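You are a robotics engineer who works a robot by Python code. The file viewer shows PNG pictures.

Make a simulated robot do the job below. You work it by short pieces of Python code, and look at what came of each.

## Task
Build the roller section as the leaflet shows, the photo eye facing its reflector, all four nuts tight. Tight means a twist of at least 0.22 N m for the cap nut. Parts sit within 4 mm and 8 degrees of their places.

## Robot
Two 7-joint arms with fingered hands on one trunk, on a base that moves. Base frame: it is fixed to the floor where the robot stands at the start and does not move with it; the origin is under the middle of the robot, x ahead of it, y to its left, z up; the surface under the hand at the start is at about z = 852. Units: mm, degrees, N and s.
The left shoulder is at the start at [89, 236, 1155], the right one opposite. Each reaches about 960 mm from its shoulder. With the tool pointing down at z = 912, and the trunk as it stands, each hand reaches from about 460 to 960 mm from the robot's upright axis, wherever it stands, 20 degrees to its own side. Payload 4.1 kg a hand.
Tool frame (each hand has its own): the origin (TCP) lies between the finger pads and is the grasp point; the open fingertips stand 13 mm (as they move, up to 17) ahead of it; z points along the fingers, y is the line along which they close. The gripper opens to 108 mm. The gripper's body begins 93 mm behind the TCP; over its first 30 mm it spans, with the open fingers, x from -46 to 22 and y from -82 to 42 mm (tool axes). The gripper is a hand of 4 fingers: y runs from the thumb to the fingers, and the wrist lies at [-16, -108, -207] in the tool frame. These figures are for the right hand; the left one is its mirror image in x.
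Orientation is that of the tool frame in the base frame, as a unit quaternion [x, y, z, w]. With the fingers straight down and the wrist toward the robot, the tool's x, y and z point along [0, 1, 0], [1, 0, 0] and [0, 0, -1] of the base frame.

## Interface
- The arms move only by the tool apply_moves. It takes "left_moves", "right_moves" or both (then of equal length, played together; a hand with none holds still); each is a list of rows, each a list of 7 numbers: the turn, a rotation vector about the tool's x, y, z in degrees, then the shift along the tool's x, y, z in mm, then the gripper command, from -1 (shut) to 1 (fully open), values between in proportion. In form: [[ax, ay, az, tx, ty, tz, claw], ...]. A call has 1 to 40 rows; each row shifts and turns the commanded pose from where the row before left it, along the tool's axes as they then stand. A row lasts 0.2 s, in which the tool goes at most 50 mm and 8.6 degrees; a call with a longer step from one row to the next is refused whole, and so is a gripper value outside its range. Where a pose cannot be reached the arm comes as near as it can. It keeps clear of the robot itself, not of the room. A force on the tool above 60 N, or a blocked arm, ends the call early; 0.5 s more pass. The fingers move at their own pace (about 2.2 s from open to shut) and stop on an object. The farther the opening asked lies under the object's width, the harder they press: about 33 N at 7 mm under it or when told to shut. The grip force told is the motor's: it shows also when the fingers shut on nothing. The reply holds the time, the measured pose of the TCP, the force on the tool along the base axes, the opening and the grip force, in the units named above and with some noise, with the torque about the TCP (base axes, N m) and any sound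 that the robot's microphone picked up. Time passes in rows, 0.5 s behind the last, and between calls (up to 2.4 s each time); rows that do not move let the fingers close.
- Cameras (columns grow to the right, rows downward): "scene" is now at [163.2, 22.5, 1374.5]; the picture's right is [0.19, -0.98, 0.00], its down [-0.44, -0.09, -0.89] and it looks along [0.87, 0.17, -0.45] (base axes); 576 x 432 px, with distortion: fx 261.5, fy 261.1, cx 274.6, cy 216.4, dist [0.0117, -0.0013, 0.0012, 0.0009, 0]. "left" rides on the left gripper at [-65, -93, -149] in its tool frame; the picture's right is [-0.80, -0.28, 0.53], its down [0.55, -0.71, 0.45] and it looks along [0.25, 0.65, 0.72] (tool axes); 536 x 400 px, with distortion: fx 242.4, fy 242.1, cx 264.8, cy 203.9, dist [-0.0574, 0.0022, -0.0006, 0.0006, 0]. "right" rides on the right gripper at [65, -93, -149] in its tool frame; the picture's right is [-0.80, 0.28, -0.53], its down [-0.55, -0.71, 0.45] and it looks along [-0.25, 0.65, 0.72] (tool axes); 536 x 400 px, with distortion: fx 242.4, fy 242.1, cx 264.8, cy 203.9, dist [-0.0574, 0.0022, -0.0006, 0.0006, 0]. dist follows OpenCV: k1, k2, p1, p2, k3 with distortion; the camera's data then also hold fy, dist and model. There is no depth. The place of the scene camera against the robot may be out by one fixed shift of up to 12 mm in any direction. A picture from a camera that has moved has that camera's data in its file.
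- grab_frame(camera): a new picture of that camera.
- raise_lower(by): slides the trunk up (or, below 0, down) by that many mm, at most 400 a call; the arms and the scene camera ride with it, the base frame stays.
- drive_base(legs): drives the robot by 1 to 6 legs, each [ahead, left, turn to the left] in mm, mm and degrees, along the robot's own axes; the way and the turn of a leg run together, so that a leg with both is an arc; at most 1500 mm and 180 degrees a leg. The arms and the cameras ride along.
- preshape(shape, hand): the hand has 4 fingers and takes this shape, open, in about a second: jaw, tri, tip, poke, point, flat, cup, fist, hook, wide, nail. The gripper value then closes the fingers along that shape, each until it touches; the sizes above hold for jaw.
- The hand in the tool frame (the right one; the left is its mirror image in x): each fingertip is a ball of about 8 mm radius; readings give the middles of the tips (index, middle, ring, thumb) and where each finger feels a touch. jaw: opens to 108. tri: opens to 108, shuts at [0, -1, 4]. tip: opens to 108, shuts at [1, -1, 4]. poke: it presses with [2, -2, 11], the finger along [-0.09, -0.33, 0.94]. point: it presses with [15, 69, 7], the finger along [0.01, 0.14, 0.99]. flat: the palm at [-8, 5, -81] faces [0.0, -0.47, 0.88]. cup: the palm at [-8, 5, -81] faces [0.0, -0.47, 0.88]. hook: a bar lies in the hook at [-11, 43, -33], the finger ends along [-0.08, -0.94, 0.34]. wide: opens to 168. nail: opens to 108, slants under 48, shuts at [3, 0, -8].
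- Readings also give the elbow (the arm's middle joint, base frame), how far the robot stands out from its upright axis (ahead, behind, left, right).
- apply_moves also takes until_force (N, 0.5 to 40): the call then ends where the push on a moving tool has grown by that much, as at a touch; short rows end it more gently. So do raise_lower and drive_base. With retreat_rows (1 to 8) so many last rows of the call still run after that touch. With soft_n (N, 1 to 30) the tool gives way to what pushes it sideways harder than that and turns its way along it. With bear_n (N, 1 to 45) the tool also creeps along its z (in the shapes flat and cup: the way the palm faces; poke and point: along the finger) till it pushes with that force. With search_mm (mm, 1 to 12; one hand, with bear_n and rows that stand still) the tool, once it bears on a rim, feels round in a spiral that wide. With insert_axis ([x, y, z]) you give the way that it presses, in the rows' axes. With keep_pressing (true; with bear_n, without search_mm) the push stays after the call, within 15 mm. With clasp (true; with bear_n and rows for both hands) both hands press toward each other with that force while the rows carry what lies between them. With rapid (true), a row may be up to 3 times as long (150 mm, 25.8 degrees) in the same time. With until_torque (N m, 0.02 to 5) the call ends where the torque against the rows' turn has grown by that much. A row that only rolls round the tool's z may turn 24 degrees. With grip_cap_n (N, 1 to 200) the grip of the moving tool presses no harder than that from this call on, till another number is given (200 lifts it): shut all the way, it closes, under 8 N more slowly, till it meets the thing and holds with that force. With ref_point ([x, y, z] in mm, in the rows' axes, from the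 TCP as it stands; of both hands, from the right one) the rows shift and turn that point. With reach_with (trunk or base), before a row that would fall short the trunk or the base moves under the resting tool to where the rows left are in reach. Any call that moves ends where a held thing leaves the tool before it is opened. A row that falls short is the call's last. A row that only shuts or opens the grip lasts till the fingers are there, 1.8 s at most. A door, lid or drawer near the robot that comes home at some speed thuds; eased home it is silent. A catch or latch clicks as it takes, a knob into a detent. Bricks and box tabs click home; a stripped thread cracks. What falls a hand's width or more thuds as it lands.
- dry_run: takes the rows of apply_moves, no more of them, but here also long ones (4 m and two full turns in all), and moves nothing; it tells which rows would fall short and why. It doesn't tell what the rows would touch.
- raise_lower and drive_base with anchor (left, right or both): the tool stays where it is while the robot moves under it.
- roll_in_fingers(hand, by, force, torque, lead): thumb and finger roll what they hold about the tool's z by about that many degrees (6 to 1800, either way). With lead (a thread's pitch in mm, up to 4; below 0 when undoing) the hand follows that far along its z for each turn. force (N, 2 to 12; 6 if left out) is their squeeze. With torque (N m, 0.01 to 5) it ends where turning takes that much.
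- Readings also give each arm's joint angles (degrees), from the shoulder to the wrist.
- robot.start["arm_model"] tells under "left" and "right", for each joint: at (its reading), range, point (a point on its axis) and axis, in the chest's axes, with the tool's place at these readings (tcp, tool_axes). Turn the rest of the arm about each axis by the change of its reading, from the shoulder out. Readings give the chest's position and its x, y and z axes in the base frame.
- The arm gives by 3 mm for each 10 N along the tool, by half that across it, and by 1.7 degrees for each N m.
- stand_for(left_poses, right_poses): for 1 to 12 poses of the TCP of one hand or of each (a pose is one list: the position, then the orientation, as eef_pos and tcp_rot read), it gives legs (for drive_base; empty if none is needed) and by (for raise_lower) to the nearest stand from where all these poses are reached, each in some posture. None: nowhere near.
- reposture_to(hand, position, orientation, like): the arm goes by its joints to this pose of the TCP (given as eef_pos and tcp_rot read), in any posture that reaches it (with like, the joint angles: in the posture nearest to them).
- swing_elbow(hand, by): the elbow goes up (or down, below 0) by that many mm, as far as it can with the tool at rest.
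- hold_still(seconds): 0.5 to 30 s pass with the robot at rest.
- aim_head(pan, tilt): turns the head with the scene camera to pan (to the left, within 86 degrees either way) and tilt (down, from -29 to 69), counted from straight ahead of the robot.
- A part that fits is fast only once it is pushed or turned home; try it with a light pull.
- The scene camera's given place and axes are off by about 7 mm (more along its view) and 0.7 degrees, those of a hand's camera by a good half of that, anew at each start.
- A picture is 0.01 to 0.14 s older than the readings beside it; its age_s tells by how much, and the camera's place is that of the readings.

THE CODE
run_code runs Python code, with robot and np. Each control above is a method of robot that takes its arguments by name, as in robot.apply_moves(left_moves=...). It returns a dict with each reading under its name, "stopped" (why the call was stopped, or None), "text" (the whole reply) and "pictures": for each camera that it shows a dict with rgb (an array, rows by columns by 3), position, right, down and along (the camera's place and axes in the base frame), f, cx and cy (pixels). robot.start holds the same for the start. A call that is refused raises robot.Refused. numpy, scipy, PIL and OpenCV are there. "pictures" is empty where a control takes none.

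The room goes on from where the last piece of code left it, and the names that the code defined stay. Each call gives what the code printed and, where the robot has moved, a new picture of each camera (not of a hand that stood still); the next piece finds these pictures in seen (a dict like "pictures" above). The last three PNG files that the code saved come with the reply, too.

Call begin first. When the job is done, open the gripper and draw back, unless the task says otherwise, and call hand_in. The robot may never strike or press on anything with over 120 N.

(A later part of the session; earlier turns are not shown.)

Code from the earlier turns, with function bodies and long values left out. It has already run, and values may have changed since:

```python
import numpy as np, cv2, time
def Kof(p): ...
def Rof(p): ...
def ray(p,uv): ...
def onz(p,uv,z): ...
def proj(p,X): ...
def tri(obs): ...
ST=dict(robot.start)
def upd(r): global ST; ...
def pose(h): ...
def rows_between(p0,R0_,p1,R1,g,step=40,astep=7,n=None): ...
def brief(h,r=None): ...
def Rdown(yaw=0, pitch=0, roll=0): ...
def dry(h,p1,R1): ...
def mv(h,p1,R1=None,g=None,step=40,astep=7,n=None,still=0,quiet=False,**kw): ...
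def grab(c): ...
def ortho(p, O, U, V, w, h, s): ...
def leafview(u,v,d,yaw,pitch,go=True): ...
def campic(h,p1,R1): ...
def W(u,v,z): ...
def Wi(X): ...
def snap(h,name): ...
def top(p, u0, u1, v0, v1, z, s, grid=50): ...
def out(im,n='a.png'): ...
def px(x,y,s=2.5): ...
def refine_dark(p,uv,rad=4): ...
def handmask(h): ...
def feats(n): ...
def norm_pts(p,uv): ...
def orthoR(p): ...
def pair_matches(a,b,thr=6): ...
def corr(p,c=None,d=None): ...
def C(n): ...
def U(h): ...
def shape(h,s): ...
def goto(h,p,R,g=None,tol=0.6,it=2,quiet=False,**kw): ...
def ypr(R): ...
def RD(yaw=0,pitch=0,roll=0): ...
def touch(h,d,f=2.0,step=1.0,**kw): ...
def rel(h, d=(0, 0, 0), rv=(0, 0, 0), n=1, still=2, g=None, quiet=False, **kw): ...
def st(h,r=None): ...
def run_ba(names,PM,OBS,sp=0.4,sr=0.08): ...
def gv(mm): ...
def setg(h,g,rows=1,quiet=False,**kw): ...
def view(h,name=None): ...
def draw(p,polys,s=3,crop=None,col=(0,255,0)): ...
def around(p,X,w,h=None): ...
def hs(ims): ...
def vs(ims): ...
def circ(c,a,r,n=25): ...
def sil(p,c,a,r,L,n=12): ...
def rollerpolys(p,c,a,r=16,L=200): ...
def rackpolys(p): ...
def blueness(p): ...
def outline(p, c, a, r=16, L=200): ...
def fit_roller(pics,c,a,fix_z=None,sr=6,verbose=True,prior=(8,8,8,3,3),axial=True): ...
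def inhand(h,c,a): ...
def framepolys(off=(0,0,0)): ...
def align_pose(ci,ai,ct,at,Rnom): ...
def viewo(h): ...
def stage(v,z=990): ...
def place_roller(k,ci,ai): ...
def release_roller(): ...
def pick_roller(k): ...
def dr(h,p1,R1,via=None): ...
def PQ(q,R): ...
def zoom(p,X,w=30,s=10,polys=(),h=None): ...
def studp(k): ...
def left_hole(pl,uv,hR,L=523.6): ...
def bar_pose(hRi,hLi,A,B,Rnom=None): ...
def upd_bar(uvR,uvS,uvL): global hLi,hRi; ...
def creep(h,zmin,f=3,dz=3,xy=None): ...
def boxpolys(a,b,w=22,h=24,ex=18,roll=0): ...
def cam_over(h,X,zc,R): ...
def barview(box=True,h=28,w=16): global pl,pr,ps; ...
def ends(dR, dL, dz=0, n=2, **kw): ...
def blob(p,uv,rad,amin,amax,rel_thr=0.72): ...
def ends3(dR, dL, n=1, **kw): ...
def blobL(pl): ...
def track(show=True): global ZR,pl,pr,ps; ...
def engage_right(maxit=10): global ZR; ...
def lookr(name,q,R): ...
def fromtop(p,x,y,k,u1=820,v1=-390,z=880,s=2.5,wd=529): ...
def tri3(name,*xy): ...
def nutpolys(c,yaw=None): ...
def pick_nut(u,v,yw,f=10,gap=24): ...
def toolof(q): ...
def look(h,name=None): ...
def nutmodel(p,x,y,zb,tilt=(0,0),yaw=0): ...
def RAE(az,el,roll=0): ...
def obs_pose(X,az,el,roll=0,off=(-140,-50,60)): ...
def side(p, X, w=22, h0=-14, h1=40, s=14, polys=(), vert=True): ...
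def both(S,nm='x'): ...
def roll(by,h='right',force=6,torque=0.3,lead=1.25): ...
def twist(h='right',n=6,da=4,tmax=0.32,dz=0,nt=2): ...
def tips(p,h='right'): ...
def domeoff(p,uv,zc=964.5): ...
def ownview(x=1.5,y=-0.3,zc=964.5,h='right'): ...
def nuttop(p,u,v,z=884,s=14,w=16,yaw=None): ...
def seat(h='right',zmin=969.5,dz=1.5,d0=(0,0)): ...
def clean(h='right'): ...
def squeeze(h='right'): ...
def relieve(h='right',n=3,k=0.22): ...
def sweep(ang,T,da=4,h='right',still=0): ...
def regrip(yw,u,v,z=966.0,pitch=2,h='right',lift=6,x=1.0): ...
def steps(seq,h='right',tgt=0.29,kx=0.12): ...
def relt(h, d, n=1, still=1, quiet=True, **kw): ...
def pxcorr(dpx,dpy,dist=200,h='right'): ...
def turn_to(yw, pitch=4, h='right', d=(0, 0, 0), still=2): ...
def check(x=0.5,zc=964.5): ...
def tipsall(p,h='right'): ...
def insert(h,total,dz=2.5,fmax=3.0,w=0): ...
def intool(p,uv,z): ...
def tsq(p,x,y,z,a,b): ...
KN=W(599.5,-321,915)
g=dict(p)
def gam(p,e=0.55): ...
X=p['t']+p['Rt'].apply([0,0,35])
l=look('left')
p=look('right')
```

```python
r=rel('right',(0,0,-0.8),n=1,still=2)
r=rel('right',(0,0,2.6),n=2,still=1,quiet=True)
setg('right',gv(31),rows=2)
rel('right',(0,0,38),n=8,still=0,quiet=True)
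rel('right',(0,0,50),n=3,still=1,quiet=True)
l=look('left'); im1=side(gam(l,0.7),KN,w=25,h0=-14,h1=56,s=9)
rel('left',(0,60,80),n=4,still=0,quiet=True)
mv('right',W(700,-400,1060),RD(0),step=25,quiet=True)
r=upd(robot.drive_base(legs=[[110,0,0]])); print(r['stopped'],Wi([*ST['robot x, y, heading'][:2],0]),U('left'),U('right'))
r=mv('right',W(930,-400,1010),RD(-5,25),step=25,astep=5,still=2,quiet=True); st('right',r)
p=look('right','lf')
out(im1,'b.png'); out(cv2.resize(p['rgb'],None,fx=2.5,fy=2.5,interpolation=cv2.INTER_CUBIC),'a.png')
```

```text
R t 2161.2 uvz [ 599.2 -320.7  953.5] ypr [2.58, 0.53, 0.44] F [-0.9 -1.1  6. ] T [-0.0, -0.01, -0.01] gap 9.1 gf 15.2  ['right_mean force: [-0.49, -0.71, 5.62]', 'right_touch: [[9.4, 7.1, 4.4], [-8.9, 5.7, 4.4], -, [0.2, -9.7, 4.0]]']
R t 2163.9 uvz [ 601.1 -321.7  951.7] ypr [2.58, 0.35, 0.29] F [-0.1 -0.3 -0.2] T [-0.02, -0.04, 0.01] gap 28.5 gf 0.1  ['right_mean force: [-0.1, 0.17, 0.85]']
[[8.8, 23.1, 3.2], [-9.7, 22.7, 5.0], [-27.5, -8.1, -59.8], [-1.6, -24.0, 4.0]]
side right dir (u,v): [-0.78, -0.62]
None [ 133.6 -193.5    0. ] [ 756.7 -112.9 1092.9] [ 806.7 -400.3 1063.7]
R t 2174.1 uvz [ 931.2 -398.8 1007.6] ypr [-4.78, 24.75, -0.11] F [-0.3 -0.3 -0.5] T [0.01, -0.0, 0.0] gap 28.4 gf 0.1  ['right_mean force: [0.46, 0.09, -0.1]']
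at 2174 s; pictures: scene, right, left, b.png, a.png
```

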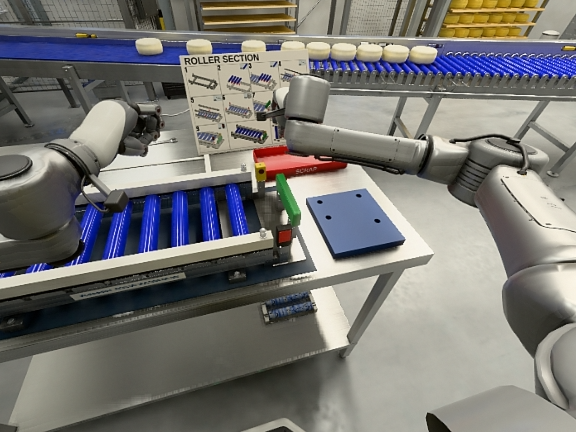

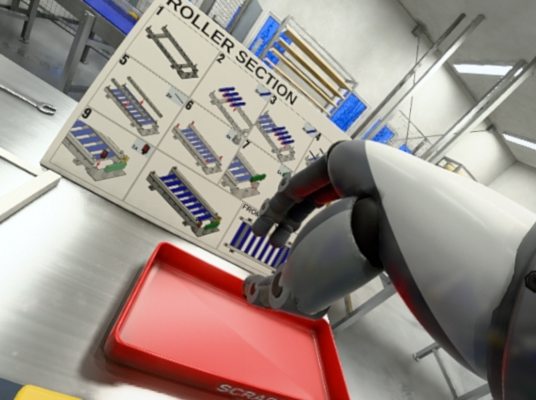

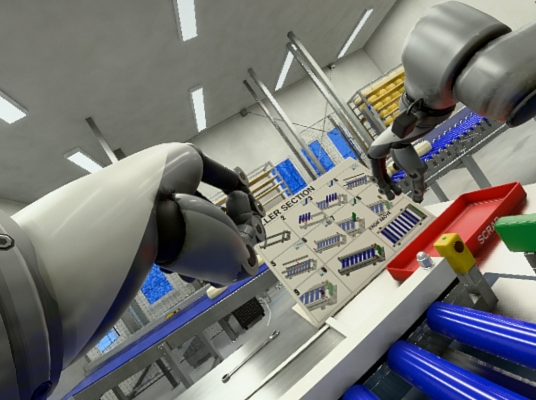

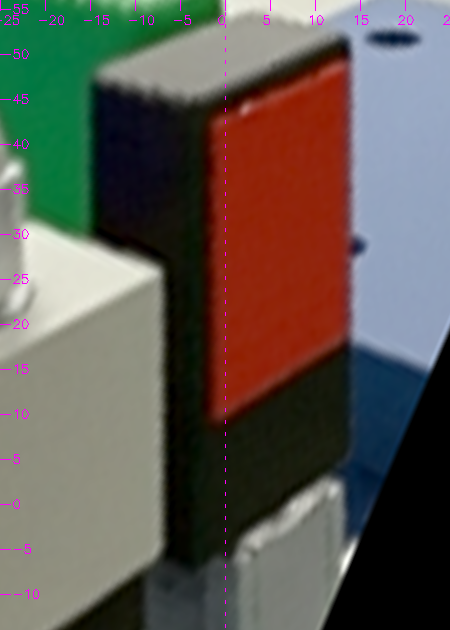

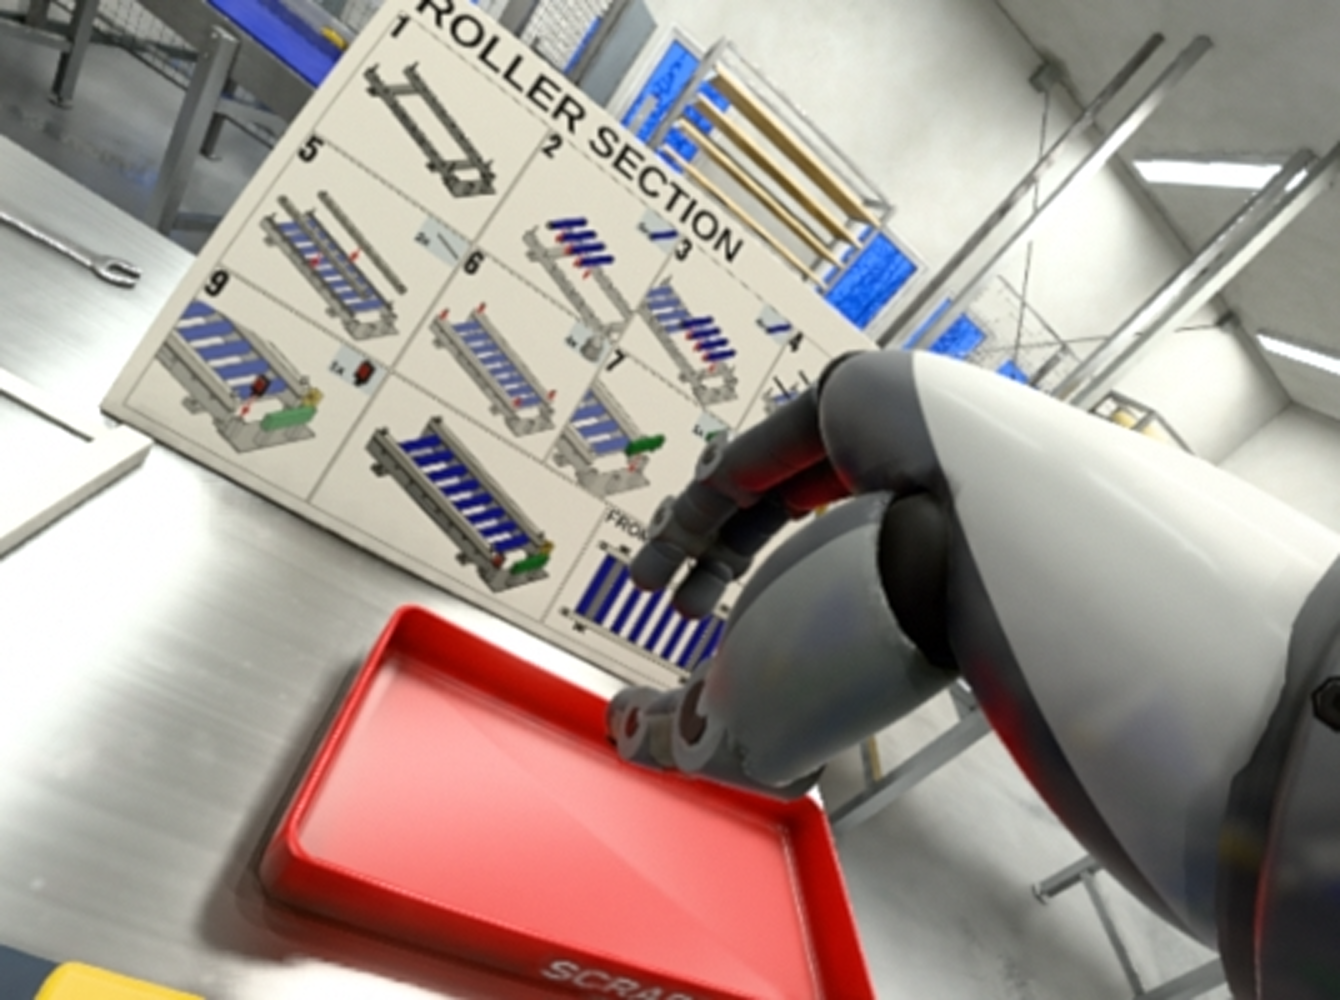

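```python
mv('right',W(850,-420,1090),RD(0),step=25,astep=5,quiet=True)
shape('right','jaw')
mv('right',W(760,-400,1090),RD(60),step=25,astep=5,still=2,quiet=True)
pe=look('right','end')
r=mv('left',W(760,200,1130),RAE(-30,60),step=30,astep=5,quiet=True); print(Wi(ST['left_elbow']))
shape('left','jaw')
mv('right',W(700,-560,1130),RD(40),step=25,astep=5,quiet=True)
r=mv('left',W(700,330,1170),RD(-20),step=30,astep=5,quiet=True); print(Wi(ST['left_elbow']))
r=upd(robot.drive_base(legs=[[-60,150,0]])); print(r['stopped'],Wi([*ST['robot x, y, heading'][:2],0]),U('left'),U('right'))
r=upd(robot.aim_head(pan=0,tilt=45))
s=view('scene','fin')
out(top(s,540,900,-420,320,945,2.0,grid=0),'a.png')
out(top(pe,560,870,-400,-240,958,3.2,grid=20),'b.png')
```

```text
[[8.2, 57.8, 5.6], [-10.2, 59.7, 3.7], [-27.8, 53.2, 1.7], [-6.9, -61.3, 2.2]] 103.9
[ 266.4  404.5 1291.1]
[[-9.1, 57.4, 4.3], [10.2, 57.7, 3.4], [27.9, 50.0, 1.7], [7.2, -56.9, 3.0]] 106.2
[ 263.4  397.8 1305.6]
None [ 73.8 -41.3   0. ] [ 637.   479.3 1169.3] [ 636.2 -411.2 1130.5]
at 2192 s; pictures: scene, right, left, a.png, b.png
```

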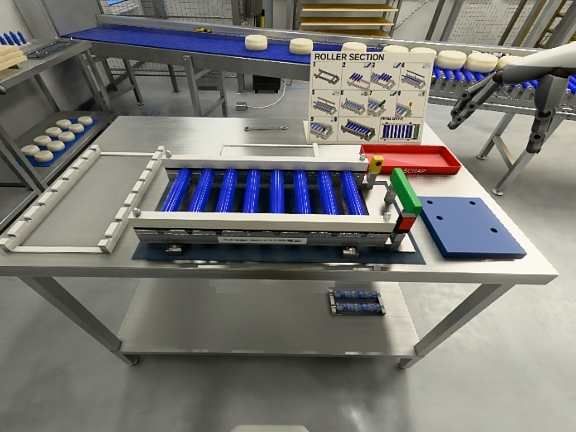

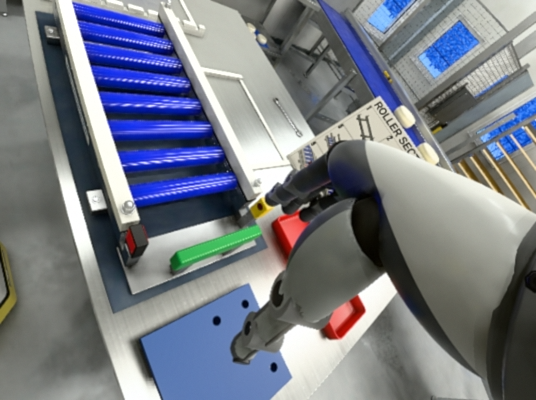

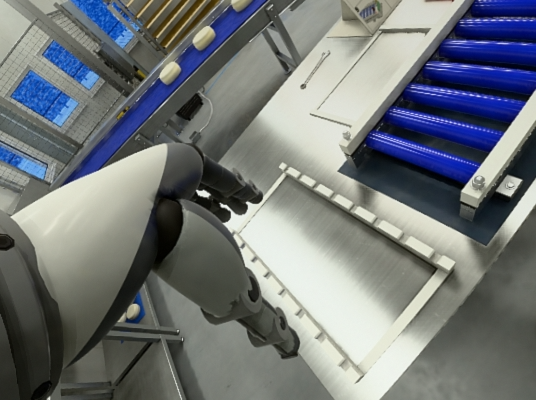

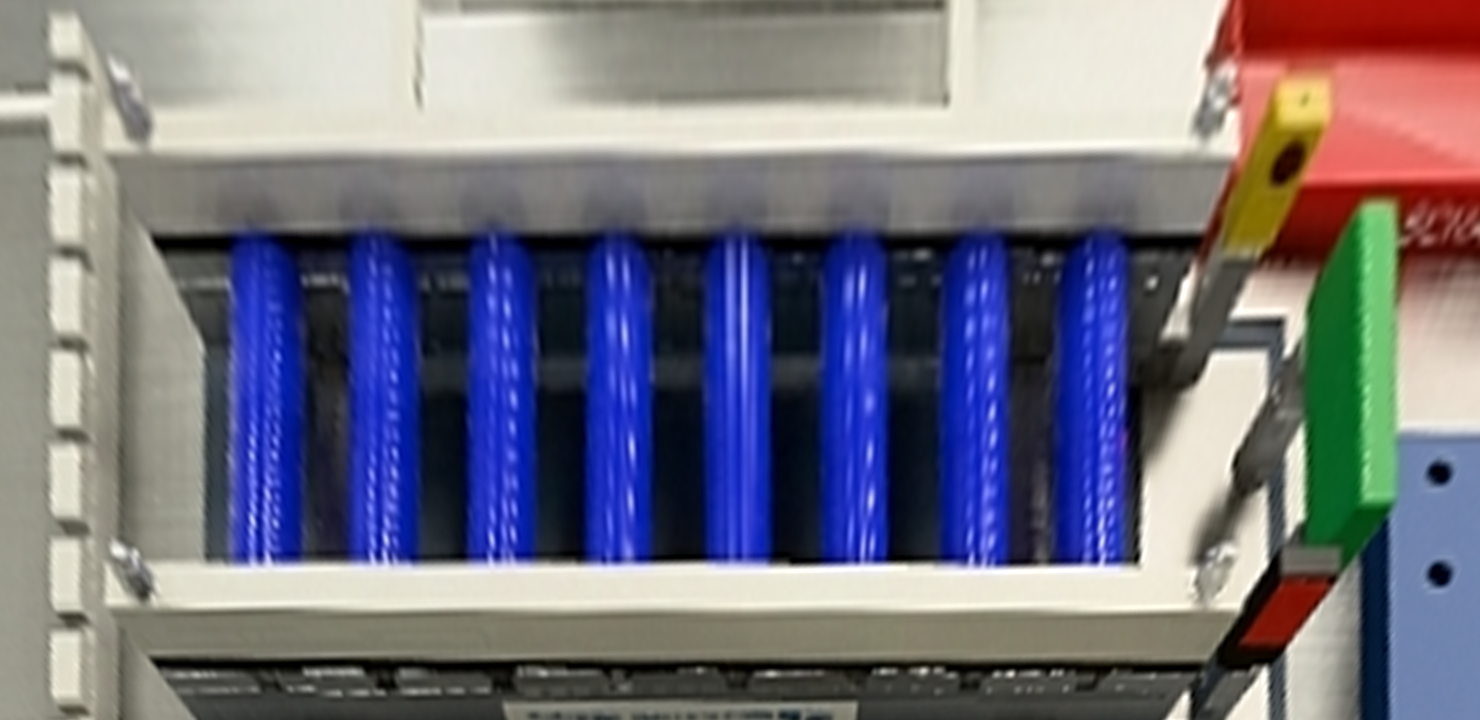

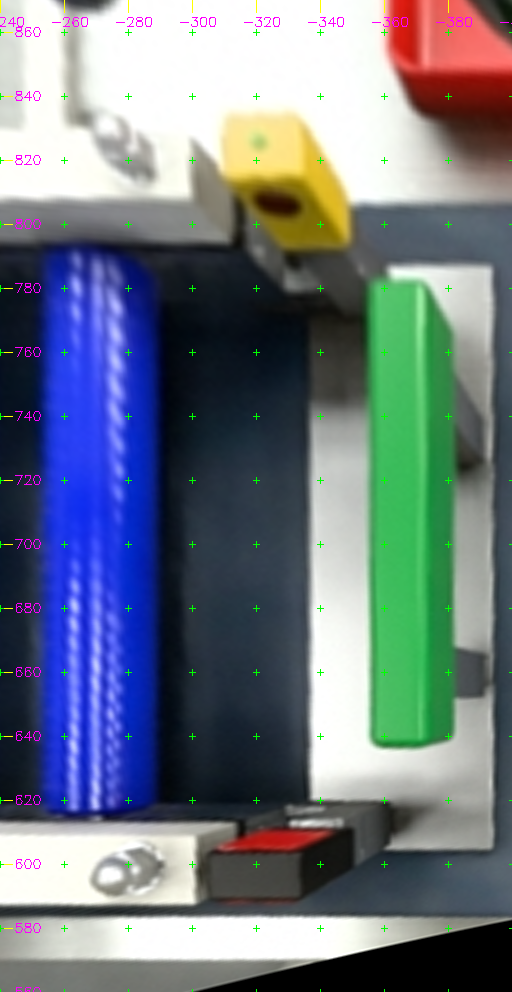

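Request:
hand_in()

```text
Handed in.
```

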